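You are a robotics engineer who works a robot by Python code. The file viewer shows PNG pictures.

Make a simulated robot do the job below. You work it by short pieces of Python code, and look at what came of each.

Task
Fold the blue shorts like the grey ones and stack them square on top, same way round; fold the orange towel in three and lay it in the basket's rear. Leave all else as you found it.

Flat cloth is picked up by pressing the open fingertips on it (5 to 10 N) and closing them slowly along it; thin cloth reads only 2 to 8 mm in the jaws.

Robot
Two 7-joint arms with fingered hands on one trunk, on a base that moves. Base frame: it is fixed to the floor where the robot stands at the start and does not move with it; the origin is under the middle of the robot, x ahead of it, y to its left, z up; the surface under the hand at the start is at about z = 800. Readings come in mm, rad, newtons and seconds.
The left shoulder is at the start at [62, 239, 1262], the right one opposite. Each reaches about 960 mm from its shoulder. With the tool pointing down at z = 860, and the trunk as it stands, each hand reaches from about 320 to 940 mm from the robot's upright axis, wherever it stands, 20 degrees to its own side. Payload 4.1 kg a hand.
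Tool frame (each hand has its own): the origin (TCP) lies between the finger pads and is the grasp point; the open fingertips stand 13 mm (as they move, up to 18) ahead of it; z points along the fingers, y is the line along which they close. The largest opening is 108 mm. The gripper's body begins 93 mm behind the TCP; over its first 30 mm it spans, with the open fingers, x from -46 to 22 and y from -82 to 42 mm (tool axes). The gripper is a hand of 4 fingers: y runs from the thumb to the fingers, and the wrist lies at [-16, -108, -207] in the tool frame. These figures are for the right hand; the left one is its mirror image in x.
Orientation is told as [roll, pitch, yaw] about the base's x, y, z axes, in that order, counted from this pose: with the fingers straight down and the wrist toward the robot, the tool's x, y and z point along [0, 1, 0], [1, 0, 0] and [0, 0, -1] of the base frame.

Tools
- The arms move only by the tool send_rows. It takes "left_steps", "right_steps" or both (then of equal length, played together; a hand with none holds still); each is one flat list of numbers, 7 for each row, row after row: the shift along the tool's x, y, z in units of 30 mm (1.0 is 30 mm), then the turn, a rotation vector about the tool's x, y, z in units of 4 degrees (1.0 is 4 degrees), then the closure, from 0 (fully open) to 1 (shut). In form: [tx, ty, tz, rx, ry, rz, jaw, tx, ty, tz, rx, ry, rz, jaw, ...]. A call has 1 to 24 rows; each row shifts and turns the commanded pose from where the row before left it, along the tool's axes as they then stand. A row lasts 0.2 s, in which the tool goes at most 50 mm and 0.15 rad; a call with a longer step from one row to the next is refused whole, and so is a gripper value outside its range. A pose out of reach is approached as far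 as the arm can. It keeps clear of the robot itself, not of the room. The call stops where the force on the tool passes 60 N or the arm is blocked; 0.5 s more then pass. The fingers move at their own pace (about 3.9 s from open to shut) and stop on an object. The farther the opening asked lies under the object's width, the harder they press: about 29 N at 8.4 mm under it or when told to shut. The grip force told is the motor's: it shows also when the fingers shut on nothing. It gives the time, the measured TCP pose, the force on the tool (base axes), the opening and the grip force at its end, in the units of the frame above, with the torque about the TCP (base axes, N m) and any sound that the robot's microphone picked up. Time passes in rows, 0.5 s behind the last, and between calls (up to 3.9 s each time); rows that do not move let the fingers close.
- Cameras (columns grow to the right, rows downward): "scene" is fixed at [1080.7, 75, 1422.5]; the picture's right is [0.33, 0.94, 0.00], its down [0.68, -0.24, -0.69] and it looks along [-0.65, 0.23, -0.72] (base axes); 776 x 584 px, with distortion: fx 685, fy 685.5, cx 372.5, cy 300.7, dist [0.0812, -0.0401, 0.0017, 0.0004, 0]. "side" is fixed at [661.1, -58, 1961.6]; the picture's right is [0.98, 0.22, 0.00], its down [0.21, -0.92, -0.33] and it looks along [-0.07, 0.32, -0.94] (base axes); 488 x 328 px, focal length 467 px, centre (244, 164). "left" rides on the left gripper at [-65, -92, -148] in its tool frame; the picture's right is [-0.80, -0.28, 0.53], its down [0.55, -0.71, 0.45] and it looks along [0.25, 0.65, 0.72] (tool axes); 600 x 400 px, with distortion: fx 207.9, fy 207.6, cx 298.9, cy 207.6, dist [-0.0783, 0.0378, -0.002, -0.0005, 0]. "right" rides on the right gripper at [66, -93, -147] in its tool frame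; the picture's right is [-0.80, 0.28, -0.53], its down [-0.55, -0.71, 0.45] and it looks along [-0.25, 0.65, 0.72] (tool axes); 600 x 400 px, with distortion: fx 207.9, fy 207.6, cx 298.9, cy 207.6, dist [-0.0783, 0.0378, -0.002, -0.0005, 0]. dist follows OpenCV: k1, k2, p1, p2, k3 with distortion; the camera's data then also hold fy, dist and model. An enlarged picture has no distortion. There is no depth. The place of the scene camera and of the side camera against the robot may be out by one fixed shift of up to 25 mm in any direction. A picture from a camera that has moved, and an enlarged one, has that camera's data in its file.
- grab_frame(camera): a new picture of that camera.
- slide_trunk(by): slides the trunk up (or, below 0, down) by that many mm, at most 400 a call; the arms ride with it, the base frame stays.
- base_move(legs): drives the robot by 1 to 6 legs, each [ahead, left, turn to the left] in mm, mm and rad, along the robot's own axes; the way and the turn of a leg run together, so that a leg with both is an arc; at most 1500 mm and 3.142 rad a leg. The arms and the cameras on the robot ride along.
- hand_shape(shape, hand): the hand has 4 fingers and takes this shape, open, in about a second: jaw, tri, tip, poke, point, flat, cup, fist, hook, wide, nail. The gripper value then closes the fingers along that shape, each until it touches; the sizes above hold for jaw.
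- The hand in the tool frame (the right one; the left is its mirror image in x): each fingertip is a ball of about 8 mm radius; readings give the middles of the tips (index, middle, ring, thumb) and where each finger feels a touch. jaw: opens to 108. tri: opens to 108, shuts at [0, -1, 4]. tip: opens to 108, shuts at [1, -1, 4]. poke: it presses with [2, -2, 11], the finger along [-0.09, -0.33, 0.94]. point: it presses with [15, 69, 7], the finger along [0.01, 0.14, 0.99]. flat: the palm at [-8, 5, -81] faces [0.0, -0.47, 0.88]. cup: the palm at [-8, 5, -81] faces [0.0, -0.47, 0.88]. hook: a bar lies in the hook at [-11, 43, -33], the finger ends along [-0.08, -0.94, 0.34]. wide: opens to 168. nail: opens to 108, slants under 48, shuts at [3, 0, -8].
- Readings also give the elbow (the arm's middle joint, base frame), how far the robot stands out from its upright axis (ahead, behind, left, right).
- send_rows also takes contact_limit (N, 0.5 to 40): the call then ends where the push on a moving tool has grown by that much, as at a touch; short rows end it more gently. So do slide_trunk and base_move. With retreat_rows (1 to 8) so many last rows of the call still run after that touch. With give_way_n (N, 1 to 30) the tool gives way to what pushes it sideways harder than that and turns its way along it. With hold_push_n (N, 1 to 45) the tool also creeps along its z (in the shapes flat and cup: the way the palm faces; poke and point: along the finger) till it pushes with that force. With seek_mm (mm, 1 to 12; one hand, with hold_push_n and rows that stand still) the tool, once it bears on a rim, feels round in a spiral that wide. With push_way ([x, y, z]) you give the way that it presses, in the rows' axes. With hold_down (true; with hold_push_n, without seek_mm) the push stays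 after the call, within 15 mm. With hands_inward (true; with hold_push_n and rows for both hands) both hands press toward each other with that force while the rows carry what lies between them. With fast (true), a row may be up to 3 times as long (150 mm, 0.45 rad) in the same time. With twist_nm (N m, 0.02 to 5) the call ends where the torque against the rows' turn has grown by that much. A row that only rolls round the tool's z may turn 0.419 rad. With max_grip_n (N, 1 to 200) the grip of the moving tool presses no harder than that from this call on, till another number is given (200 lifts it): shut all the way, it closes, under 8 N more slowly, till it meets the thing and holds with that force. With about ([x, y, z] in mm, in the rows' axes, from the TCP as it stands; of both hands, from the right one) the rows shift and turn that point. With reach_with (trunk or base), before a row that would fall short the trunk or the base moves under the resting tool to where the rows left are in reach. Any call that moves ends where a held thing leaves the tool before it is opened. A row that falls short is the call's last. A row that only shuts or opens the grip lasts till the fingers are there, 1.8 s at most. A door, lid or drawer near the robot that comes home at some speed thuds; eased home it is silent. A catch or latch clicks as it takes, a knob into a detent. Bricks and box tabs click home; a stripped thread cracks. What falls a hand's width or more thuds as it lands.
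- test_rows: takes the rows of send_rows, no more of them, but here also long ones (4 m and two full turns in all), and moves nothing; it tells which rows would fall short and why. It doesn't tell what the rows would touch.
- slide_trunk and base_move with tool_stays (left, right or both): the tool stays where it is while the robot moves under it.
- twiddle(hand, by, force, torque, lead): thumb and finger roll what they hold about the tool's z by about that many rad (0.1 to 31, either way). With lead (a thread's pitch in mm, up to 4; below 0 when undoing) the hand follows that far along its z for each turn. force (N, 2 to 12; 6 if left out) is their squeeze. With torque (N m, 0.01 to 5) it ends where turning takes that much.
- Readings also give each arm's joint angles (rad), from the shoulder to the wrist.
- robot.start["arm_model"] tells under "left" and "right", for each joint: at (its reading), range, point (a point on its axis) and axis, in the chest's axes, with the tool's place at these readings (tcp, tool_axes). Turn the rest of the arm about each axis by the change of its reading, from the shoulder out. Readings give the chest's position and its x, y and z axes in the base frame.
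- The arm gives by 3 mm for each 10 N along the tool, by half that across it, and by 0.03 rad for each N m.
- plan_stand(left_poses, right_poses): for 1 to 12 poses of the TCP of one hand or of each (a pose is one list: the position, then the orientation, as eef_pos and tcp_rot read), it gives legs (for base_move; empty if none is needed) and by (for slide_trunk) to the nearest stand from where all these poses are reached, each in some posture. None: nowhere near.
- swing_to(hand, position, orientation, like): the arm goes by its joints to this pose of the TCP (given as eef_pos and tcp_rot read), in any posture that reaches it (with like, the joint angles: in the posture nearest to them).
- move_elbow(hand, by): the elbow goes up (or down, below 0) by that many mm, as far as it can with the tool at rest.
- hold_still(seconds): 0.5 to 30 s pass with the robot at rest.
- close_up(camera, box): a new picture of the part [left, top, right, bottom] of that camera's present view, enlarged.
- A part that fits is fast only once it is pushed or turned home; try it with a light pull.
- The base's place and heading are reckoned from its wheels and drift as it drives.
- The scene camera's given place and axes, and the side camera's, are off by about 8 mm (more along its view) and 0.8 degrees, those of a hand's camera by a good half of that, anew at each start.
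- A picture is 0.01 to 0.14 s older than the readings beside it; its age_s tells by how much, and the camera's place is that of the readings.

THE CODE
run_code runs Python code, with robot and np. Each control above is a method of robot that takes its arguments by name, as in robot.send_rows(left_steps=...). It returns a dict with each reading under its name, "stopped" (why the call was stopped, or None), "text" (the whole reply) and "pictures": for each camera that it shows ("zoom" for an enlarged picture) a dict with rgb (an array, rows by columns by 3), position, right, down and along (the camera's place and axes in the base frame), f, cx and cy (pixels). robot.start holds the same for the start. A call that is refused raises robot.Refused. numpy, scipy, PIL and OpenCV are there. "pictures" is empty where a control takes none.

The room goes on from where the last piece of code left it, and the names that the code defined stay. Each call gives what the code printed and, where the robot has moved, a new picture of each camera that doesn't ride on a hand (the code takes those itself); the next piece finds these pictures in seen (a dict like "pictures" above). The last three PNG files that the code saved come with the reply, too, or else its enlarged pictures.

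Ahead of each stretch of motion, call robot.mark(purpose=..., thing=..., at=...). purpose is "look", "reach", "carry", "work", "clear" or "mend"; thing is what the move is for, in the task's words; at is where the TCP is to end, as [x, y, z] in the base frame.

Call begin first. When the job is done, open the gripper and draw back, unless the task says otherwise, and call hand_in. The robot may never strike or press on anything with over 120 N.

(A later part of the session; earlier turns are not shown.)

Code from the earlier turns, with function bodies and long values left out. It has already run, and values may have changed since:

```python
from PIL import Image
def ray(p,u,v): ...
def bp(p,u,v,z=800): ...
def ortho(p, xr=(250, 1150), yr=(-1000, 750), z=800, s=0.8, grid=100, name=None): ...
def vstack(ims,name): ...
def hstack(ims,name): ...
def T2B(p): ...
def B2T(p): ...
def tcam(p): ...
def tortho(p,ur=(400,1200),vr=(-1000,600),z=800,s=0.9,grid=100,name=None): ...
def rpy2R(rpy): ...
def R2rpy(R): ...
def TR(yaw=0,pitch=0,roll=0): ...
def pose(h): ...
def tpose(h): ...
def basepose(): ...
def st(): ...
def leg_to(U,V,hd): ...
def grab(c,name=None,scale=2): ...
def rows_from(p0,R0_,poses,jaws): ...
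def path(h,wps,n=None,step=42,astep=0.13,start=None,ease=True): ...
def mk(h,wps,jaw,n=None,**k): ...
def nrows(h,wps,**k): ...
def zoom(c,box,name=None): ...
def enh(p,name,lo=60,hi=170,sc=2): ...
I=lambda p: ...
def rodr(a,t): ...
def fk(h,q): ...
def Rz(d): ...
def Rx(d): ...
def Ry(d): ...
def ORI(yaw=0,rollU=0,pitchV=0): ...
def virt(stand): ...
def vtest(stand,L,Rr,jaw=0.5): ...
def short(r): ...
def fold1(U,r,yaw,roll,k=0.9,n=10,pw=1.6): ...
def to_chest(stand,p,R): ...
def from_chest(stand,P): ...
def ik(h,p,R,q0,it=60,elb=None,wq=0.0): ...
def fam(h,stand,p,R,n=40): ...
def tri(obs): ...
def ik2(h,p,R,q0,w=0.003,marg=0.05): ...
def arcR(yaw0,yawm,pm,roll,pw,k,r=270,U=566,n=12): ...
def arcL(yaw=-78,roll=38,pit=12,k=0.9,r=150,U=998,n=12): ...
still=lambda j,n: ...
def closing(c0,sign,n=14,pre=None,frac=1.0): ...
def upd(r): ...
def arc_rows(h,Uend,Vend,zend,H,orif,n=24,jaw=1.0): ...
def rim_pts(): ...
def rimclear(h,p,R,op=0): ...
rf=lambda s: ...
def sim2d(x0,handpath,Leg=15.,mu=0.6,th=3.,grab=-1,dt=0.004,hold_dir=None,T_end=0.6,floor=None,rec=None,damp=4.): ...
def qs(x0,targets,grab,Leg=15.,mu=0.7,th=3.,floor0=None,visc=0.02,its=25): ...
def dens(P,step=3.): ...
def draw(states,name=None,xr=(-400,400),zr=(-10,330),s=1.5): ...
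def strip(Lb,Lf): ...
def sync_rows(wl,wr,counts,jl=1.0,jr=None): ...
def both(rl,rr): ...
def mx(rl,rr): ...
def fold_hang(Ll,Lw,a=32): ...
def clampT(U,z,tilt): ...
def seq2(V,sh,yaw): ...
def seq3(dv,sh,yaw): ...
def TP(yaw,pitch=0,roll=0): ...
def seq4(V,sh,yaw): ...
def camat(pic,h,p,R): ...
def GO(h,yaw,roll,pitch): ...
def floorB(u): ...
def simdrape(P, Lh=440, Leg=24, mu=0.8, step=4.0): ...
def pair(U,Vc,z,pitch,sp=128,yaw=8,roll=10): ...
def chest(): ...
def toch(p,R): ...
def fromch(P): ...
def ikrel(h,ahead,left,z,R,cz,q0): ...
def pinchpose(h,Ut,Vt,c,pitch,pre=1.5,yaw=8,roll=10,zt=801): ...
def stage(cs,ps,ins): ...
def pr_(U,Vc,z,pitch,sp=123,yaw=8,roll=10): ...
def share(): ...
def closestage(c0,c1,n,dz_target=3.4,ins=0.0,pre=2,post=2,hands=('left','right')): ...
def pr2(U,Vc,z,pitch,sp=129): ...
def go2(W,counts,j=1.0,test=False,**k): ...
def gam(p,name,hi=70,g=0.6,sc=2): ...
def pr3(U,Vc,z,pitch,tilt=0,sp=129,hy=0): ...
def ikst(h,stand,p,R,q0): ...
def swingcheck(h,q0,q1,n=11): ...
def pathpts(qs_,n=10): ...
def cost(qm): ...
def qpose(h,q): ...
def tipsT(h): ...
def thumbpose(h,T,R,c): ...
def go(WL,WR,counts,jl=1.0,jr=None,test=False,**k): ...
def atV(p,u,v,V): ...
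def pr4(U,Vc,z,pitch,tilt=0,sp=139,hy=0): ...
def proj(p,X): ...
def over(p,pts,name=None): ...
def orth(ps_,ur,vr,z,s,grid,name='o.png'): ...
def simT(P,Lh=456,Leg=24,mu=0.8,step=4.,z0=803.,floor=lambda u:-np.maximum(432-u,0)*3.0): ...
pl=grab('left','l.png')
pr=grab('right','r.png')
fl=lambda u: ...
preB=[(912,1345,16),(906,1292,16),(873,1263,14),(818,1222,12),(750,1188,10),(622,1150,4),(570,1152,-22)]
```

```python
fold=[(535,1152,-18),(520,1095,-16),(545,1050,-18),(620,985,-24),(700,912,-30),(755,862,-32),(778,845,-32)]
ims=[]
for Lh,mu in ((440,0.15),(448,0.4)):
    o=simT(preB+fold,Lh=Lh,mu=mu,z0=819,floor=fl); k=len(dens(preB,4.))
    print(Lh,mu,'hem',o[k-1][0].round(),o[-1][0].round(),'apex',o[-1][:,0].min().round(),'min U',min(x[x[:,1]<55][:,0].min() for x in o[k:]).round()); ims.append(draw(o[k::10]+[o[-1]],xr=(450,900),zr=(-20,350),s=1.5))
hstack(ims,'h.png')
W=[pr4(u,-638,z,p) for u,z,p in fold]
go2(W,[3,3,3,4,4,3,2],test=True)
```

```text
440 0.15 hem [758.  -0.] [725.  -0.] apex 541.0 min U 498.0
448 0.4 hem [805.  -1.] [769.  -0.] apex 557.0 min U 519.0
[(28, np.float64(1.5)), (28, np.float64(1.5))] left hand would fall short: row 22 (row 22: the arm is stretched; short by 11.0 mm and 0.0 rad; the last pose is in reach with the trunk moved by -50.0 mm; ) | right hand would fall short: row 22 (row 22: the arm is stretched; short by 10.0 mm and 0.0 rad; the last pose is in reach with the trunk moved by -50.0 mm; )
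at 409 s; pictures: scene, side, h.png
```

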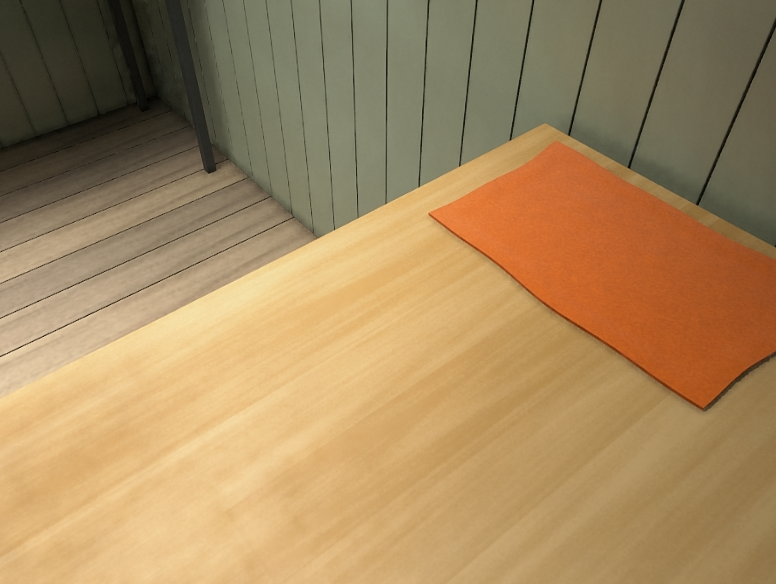

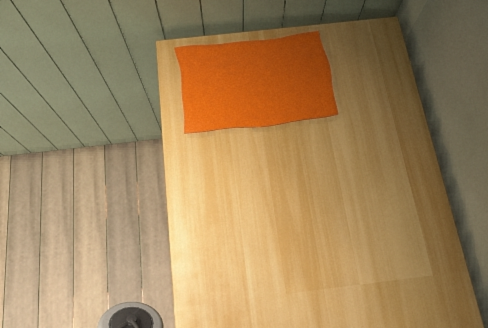

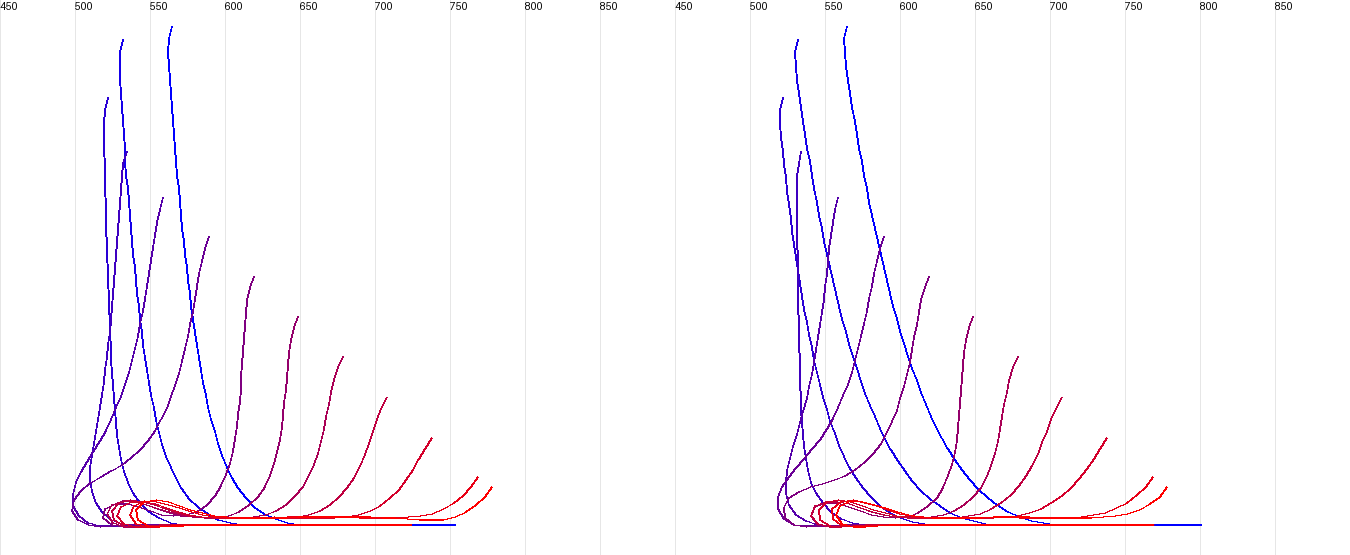

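```python
r=go2([pr4(529,-639,1150,-20,0)],[5])
zl=zoom('left',[250,110,480,310]); zr=zoom('right',[160,130,380,330])
orth([zl,zr],(480,850),(-900,-480),818,1.7,50)
```

```text
[(8, np.float64(0.4)), (8, np.float64(0.4))] every row is in reach
t 410.6 stopped None base (array([  35.1, -635.4]), np.float64(0.4)) chest z 1361.2 out [570.0, 290.0, 480.0, 520.0]
left [ 528.9 -569.3 1150.2] [-12.3  19.   -4.2] F [-0.3  0.5 -2.6] open 0.0 grip 15.5 elbow [ 417. -230. 1187.] q [0.857, 0.632, -0.691, 2.379, 1.033, -1.925, 1.513]
right [ 529.4 -708.5 1149.8] [12.3 19.4  4.1] F [-1.1 -1.3 -0.2] open 0.1 grip 17.5 elbow [  420. -1076.  1237.] q [0.939, 0.784, -0.801, 2.395, 1.108, -1.765, 1.578]
at 411 s; pictures: scene, side, o.png
```

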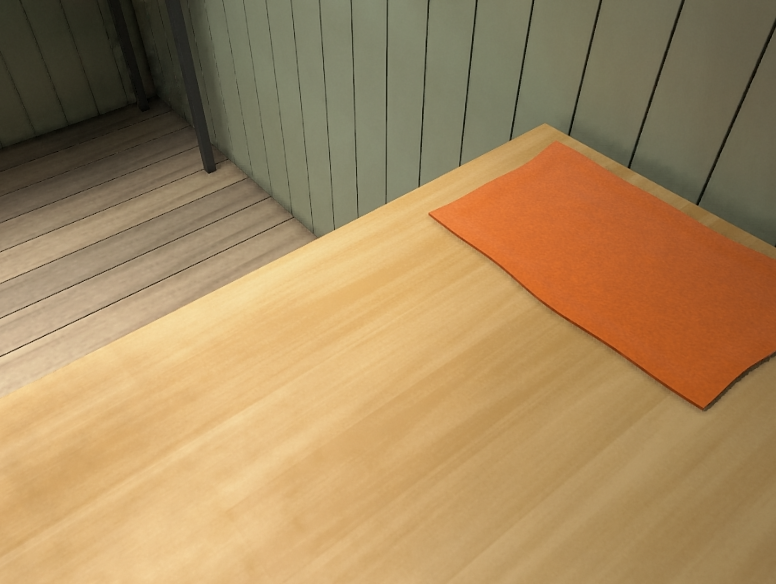

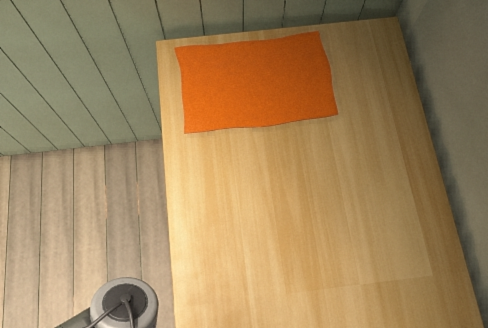

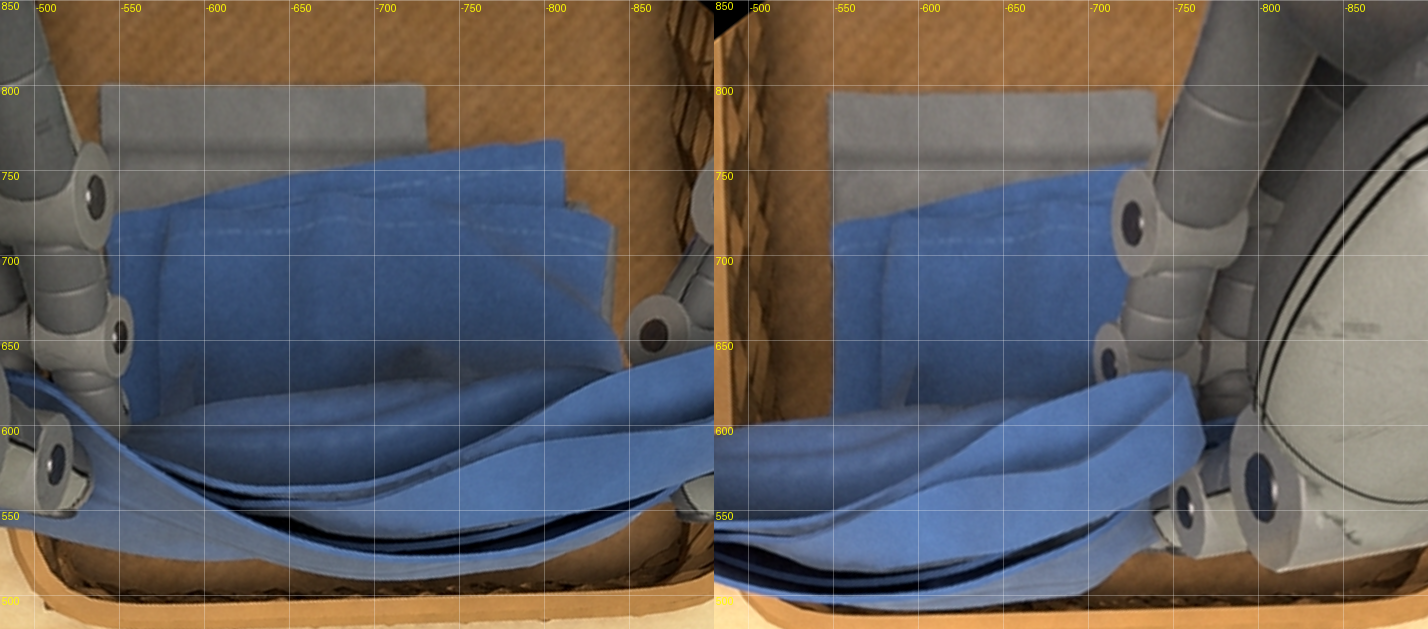

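```python
robot.mark(purpose='work',thing='blue shorts',at=T2B([740,-708,880]).tolist())
r=go2([pr4(515,-639,1150,-19,0)],[2])
if r is not None:
    r=upd(robot.slide_trunk(by=-62)); st()
    W=[pr4(u,-639,z,p) for u,z,p in [(548,1060,-20),(620,998,-25),(690,930,-30)]]
    r=go2(W,[3,5,5])
pl=grab('left','l.png'); pr=grab('right','r.png')
orth([pl,pr],(450,870),(-920,-460),825,1.55,50)
```

```text
[(7, np.float64(0.4)), (7, np.float64(0.6))] every row is in reach
t 412.1 stopped None base (array([  35.1, -635.4]), np.float64(0.4)) chest z 1361.6 out [550.0, 290.0, 500.0, 530.0]
left [ 515.2 -569.4 1149.4] [-12.2  18.4  -4.1] F [-0.8  0.6 -1.6] open 0.0 grip 15.0 elbow [ 417. -216. 1201.] q [0.88, 0.681, -0.745, 2.429, 1.044, -1.885, 1.576]
right [ 515.  -708.7 1150.3] [12.4 18.3  4.2] F [-0.3 -0.9 -0.6] open 0.1 grip 18.0 elbow [  419. -1087.  1251.] q [0.963, 0.829, -0.855, 2.454, 1.1, -1.723, 1.635]
t 413.6 stopped None base (array([  35.1, -635.4]), np.float64(0.4)) chest z 1299.3 out [550.0, 290.0, 500.0, 530.0]
left [ 514.9 -569.  1088.4] [-12.2  18.5  -4.1] F [ 0.9  1.8 -1.4] open 0.0 grip 14.9 elbow [ 417. -216. 1140.] q [0.881, 0.682, -0.742, 2.431, 1.049, -1.887, 1.578]
right [ 515.2 -709.2 1088.5] [12.4 18.3  4.2] F [-1.2 -0.5  0.4] open 0.1 grip 18.0 elbow [  419. -1088.  1190.] q [0.967, 0.831, -0.855, 2.454, 1.103, -1.721, 1.637]
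[(20, np.float64(1.0)), (20, np.float64(1.0))] every row is in reach
t 417.6 stopped None base (array([  35.1, -635.4]), np.float64(0.4)) chest z 1299.1 out [740.0, 290.0, 440.0, 450.0]
left [ 691.4 -570.3  929. ] [-13.5  29.1  -4.5] F [ 0.3  0.4 -2.9] open 0.0 grip 15.3 elbow [ 442. -273. 1133.] q [0.951, 0.541, -0.935, 1.557, 1.061, -1.445, 1.077]
right [ 690.3 -707.9  930.3] [13.2 29.1  4.4] F [-2.5 -0.2  0.8] open 0.1 grip 18.1 elbow [  445. -1009.  1146.] q [0.972, 0.593, -0.983, 1.581, 1.103, -1.41, 1.096]
at 418 s; pictures: scene, side, l.png, r.png, o.png
```

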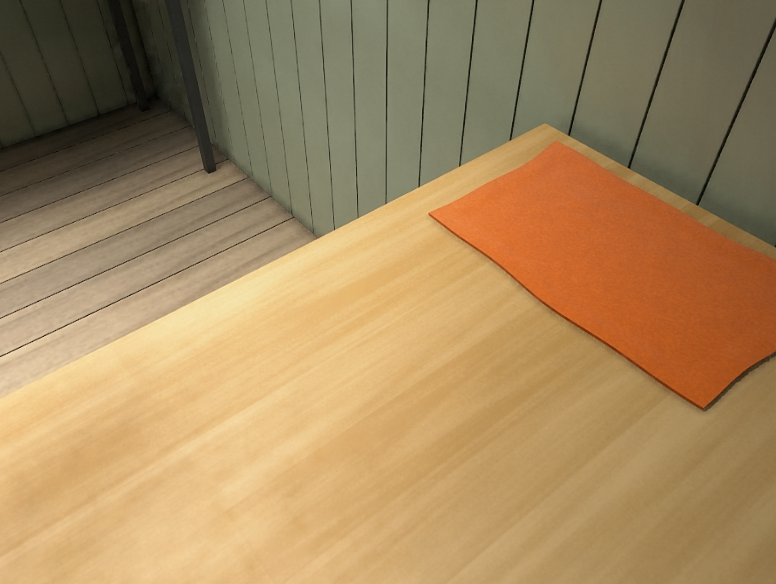

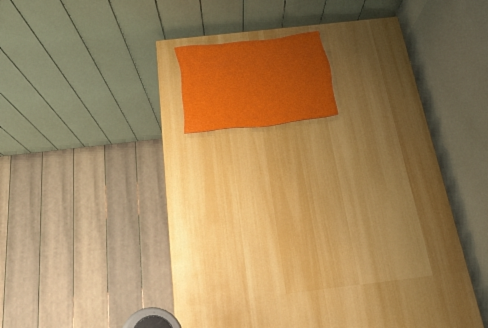

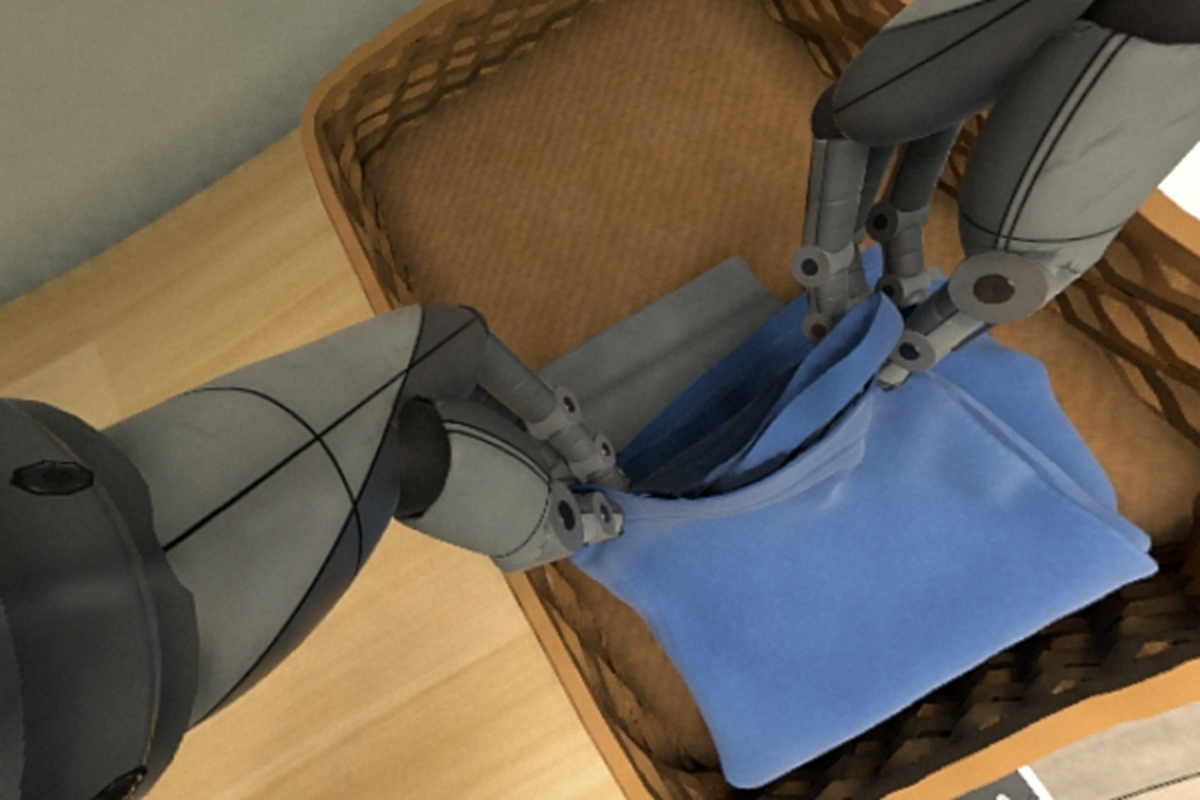

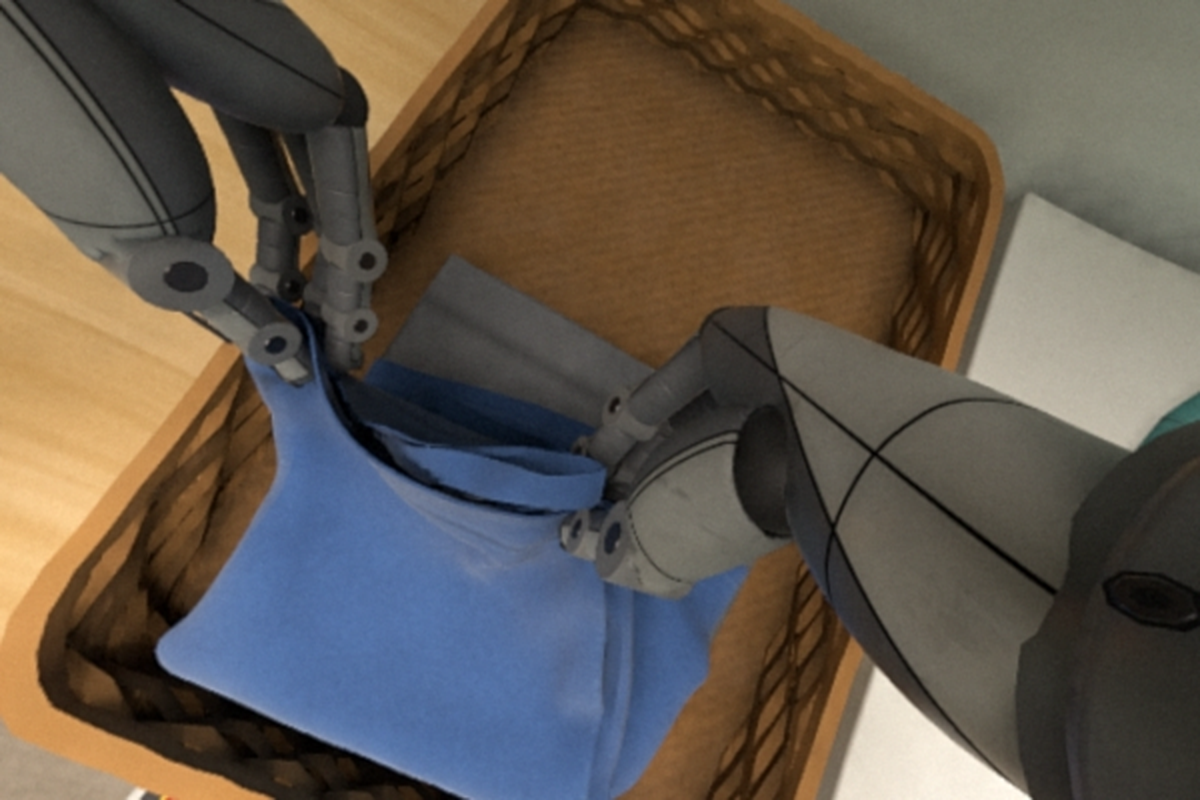

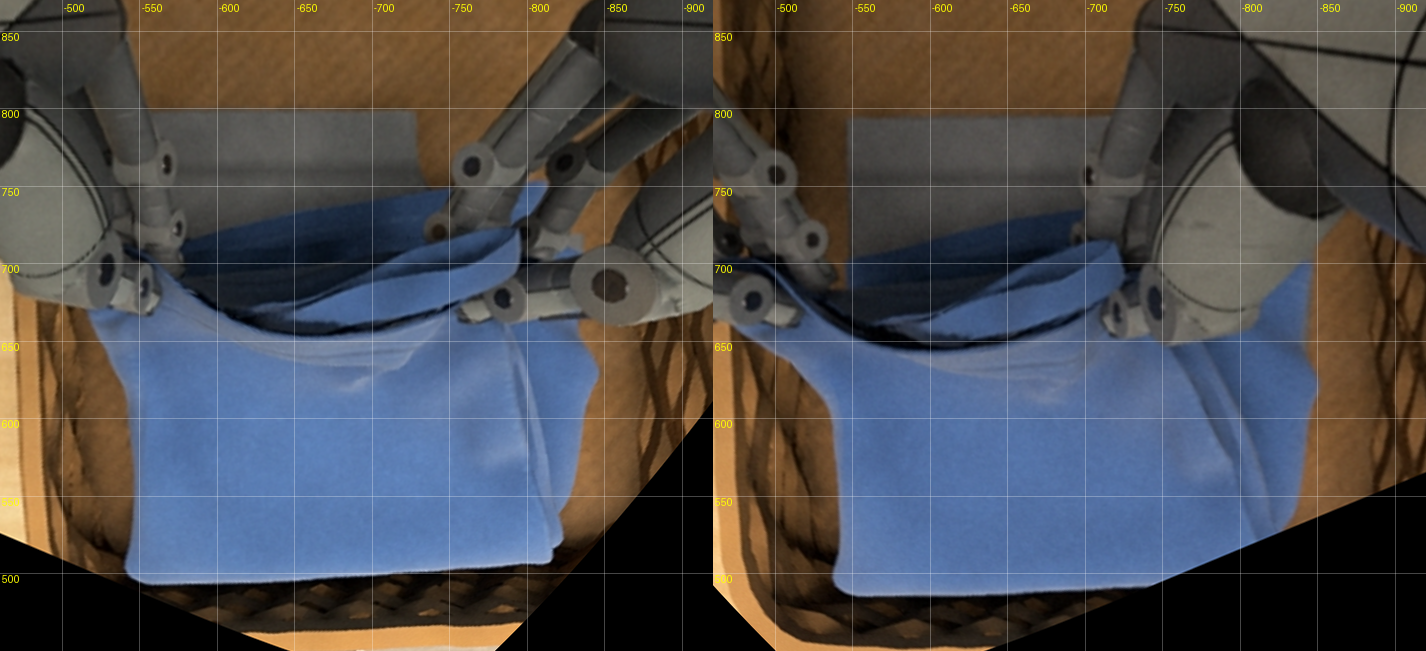

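```python
st()
```

```text
t 417.6 stopped None base (array([  35.1, -635.4]), np.float64(0.4)) chest z 1299.1 out [740.0, 290.0, 440.0, 450.0]
left [ 691.4 -570.3  929. ] [-13.5  29.1  -4.5] F [ 0.3  0.4 -2.9] open 0.0 grip 15.3 elbow [ 442. -273. 1133.] q [0.951, 0.541, -0.935, 1.557, 1.061, -1.445, 1.077]
right [ 690.3 -707.9  930.3] [13.2 29.1  4.4] F [-2.5 -0.2  0.8] open 0.1 grip 18.1 elbow [  445. -1009.  1146.] q [0.972, 0.593, -0.983, 1.581, 1.103, -1.41, 1.096]
at 418 s; pictures: none, as the robot has not moved
```

```python
pl=grab('left'); pr=grab('right')
vstack([I(pl).resize((1200,800),Image.LANCZOS),I(pr).resize((1200,800),Image.LANCZOS)],'a.png')
print(tipsT('left').round(),tipsT('right').round())
print(pr4(755,-639,862,-32)[0][0],pr4(755,-639,862,-32)[1][0])
go2([pr4(755,-639,862,-32), pr4(775,-639,845,-32)],[4,3],test=True)
```

```text
[[ 695. -581.  924.]
 [ 694. -563.  920.]
 [ 690. -544.  924.]
 [ 684. -571.  930.]] [[ 695. -697.  926.]
 [ 695. -715.  921.]
 [ 690. -734.  923.]
 [ 681. -707.  932.]]
[ 755.  -569.5  862. ] [ 755.  -708.5  862. ]
[(30, np.float64(0.5)), (30, np.float64(0.5))] every row is in reach
at 418 s; pictures: scene, side, a.png
```

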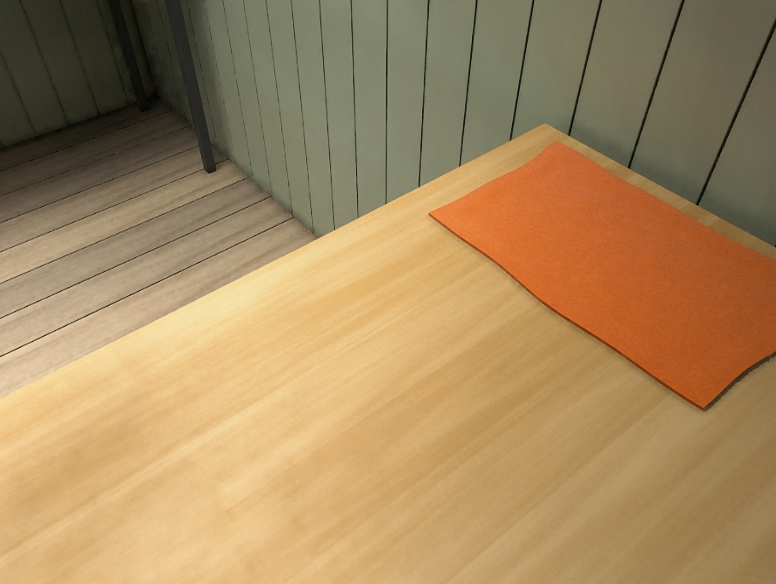

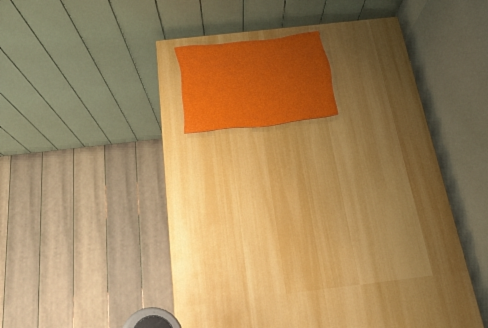

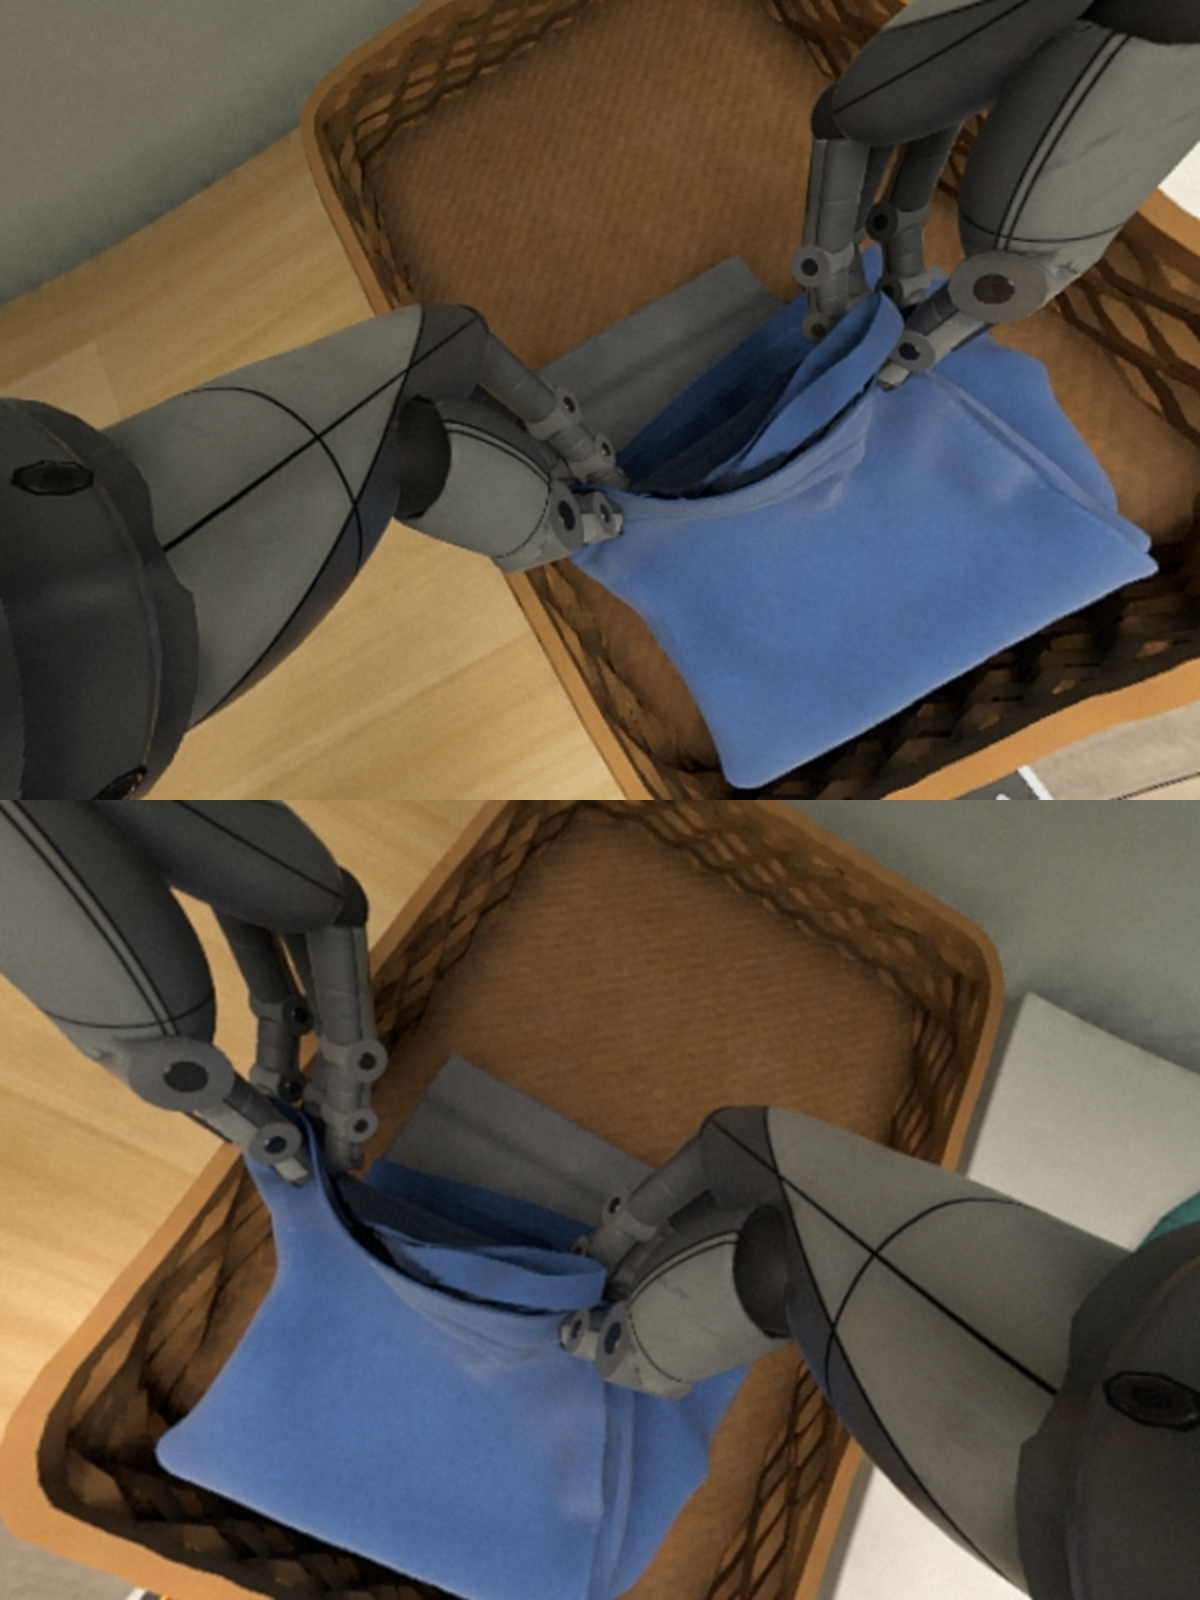

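```python
robot.mark(purpose='work',thing='blue shorts',at=T2B([755,-639,862]).tolist())
r=go2([pr4(755,-639,862,-32)],[5])
pl=grab('left'); pr=grab('right')
vstack([I(pl).resize((1200,800),Image.LANCZOS),I(pr).resize((1200,800),Image.LANCZOS)],'a.png')
orth([pl,pr],(450,900),(-920,-470),830,1.6,50)
```

```text
[(18, np.float64(0.4)), (19, np.float64(0.4))] every row is in reach
t 419.3 stopped None base (array([  35.1, -635.4]), np.float64(0.4)) chest z 1299.2 out [810.0, 290.0, 370.0, 380.0]
left [ 755.6 -569.7  862.9] [-13.3  31.1  -4.7] F [ 0.8  0.4 -2.8] open 0.0 grip 15.5 elbow [ 463. -348. 1136.] q [1.035, 0.358, -0.974, 1.037, 1.112, -1.29, 0.798]
right [ 754.4 -708.   862.3] [13.7 30.9  4.9] F [-2.2 -1.1  0.1] open 0.1 grip 17.8 elbow [ 465. -935. 1141.] q [1.037, 0.403, -1.014, 1.073, 1.154, -1.264, 0.813]
at 419 s; pictures: scene, side, a.png, o.png
```

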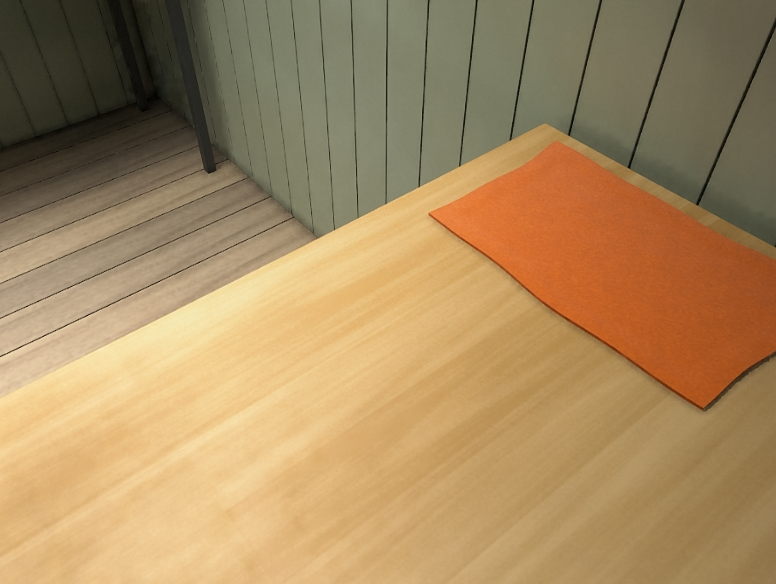

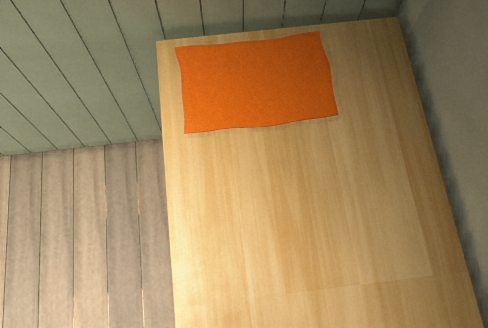

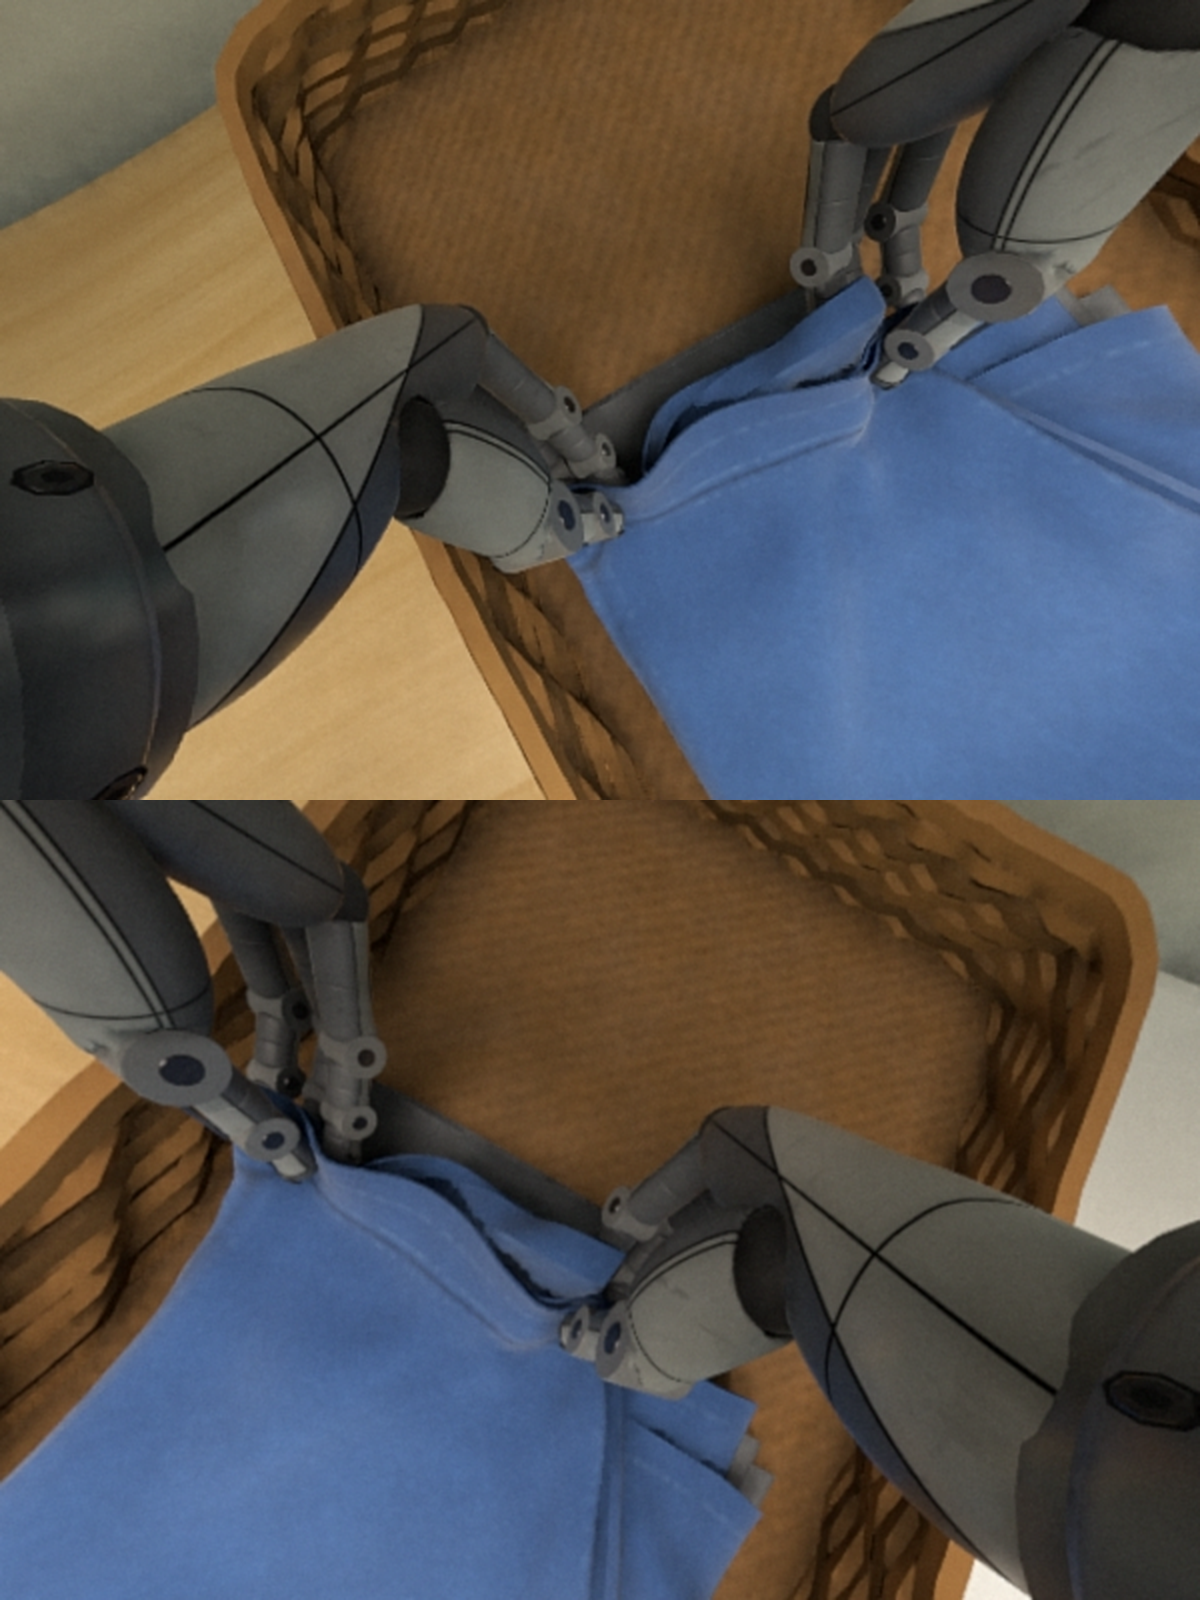

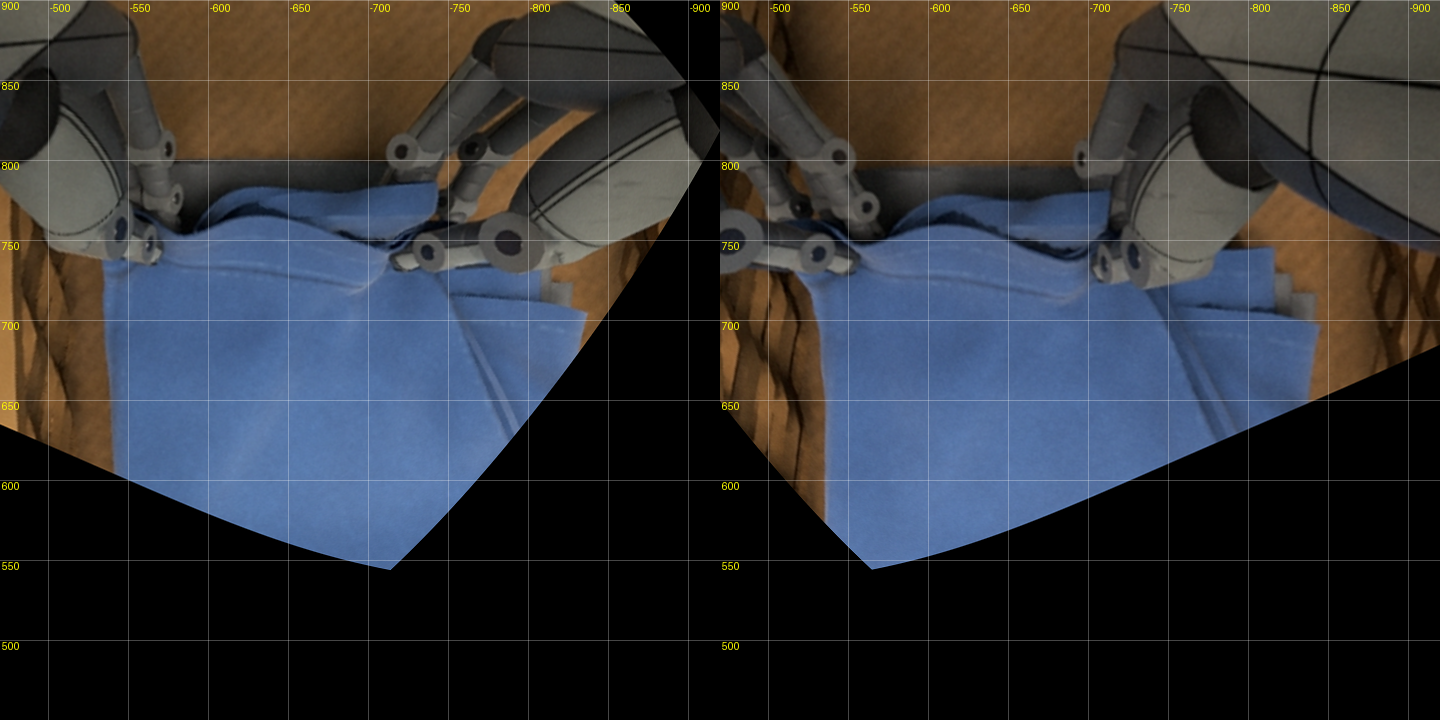

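```python
for W in ([pr4(774,-639,843,-38)],[pr4(774,-639,843,-45)],
          [pr4(774,-639,843,-38),pr4(790,-639,856,-36),pr4(815,-639,890,-25),pr4(800,-639,960,-15),pr4(700,-639,1030,-10)],
          [pr4(774,-639,843,-35),pr4(788,-639,856,-32),pr4(808,-639,890,-22),pr4(790,-639,960,-15),pr4(700,-639,1030,-10)]):
    go2(W,[3]*len(W),test=True)
```

```text
[(9, np.float64(2.0)), (9, np.float64(2.1))] left hand would fall short: row 3 (row 3: the arm is stretched; short by 5.0 mm and 0.017 rad; the last pose is in reach with the trunk moved by -50.0 mm; ) | right hand would fall short: row 3 (row 3: the arm is stretched; short by 4.0 mm and 0.017 rad; the last pose is in reach with the trunk moved by -50.0 mm; )
[(9, np.float64(4.4)), (9, np.float64(4.4))] left hand would fall short: row 2, 3 (row 2: the arm is stretched; short by 4.0 mm and 0.035 rad; the last pose is in reach with the trunk moved by -150.0 mm; ) | right hand would fall short: row 2, 3 (row 2: the arm is stretched; short by 3.0 mm and 0.017 rad; the last pose is in reach with the trunk moved by -150.0 mm; )
[(51, np.float64(3.7)), (51, np.float64(3.7))] left hand would fall short: row 3, 4, 5, 6, 7 (row 3: the arm is stretched; short by 3.0 mm and 0.017 rad; another posture of the arm reaches the last pose; ) | right hand would fall short: row 3, 4, 5, 6 (row 3: the arm is stretched; short by 3.0 mm and 0.017 rad; another posture of the arm reaches the last pose; )
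[(46, np.float64(3.3)), (46, np.float64(3.3))] every row is in reach
at 419 s; pictures: scene, side
```

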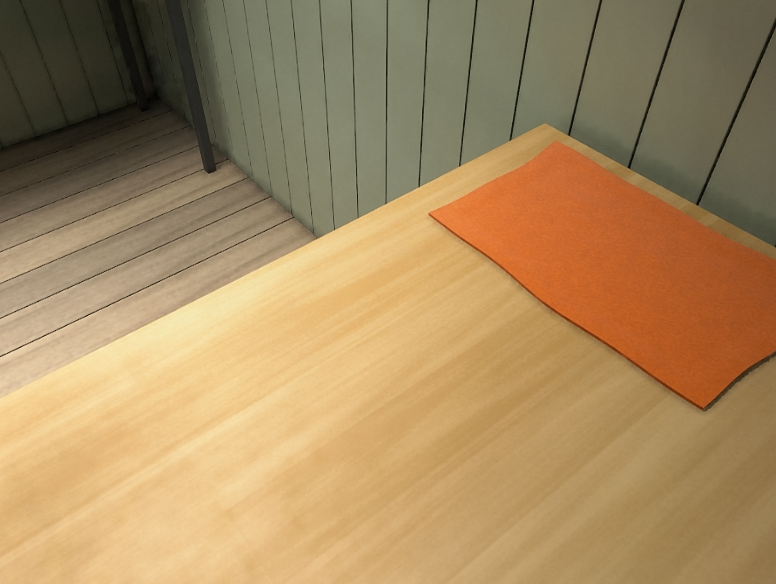

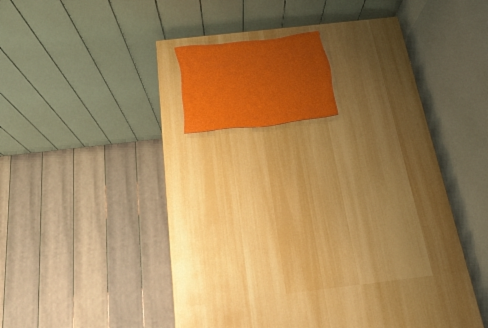

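```python
robot.mark(purpose='work',thing='blue shorts',at=T2B([774,-639,843]).tolist())
r=go2([pr4(774,-640,843,-35)],[4])
pl=grab('left'); pr=grab('right')
vstack([I(pl).resize((1200,800),Image.LANCZOS),I(pr).resize((1200,800),Image.LANCZOS)],'a.png')
orth([pl,pr],(520,900),(-920,-470),828,1.6,50)
```

```text
[(7, np.float64(0.8)), (7, np.float64(0.8))] every row is in reach
t 420.6 stopped None base (array([  35.1, -635.4]), np.float64(0.4)) chest z 1299.2 out [830.0, 290.0, 310.0, 320.0]
left [ 776.3 -570.4  842. ] [-13.5  34.   -4.8] F [-0.1  0.3  1.2] open 0.0 grip 12.6 elbow [ 477. -417. 1157.] q [1.14, 0.199, -0.976, 0.611, 1.213, -1.234, 0.572]
right [ 775.7 -709.2  842.5] [13.5 34.5  4.3] F [-3.7  1.2  2.6] open 0.0 grip 17.7 elbow [ 479. -866. 1158.] q [1.133, 0.244, -1.014, 0.658, 1.255, -1.234, 0.597]
at 421 s; pictures: scene, side, a.png, o.png
```

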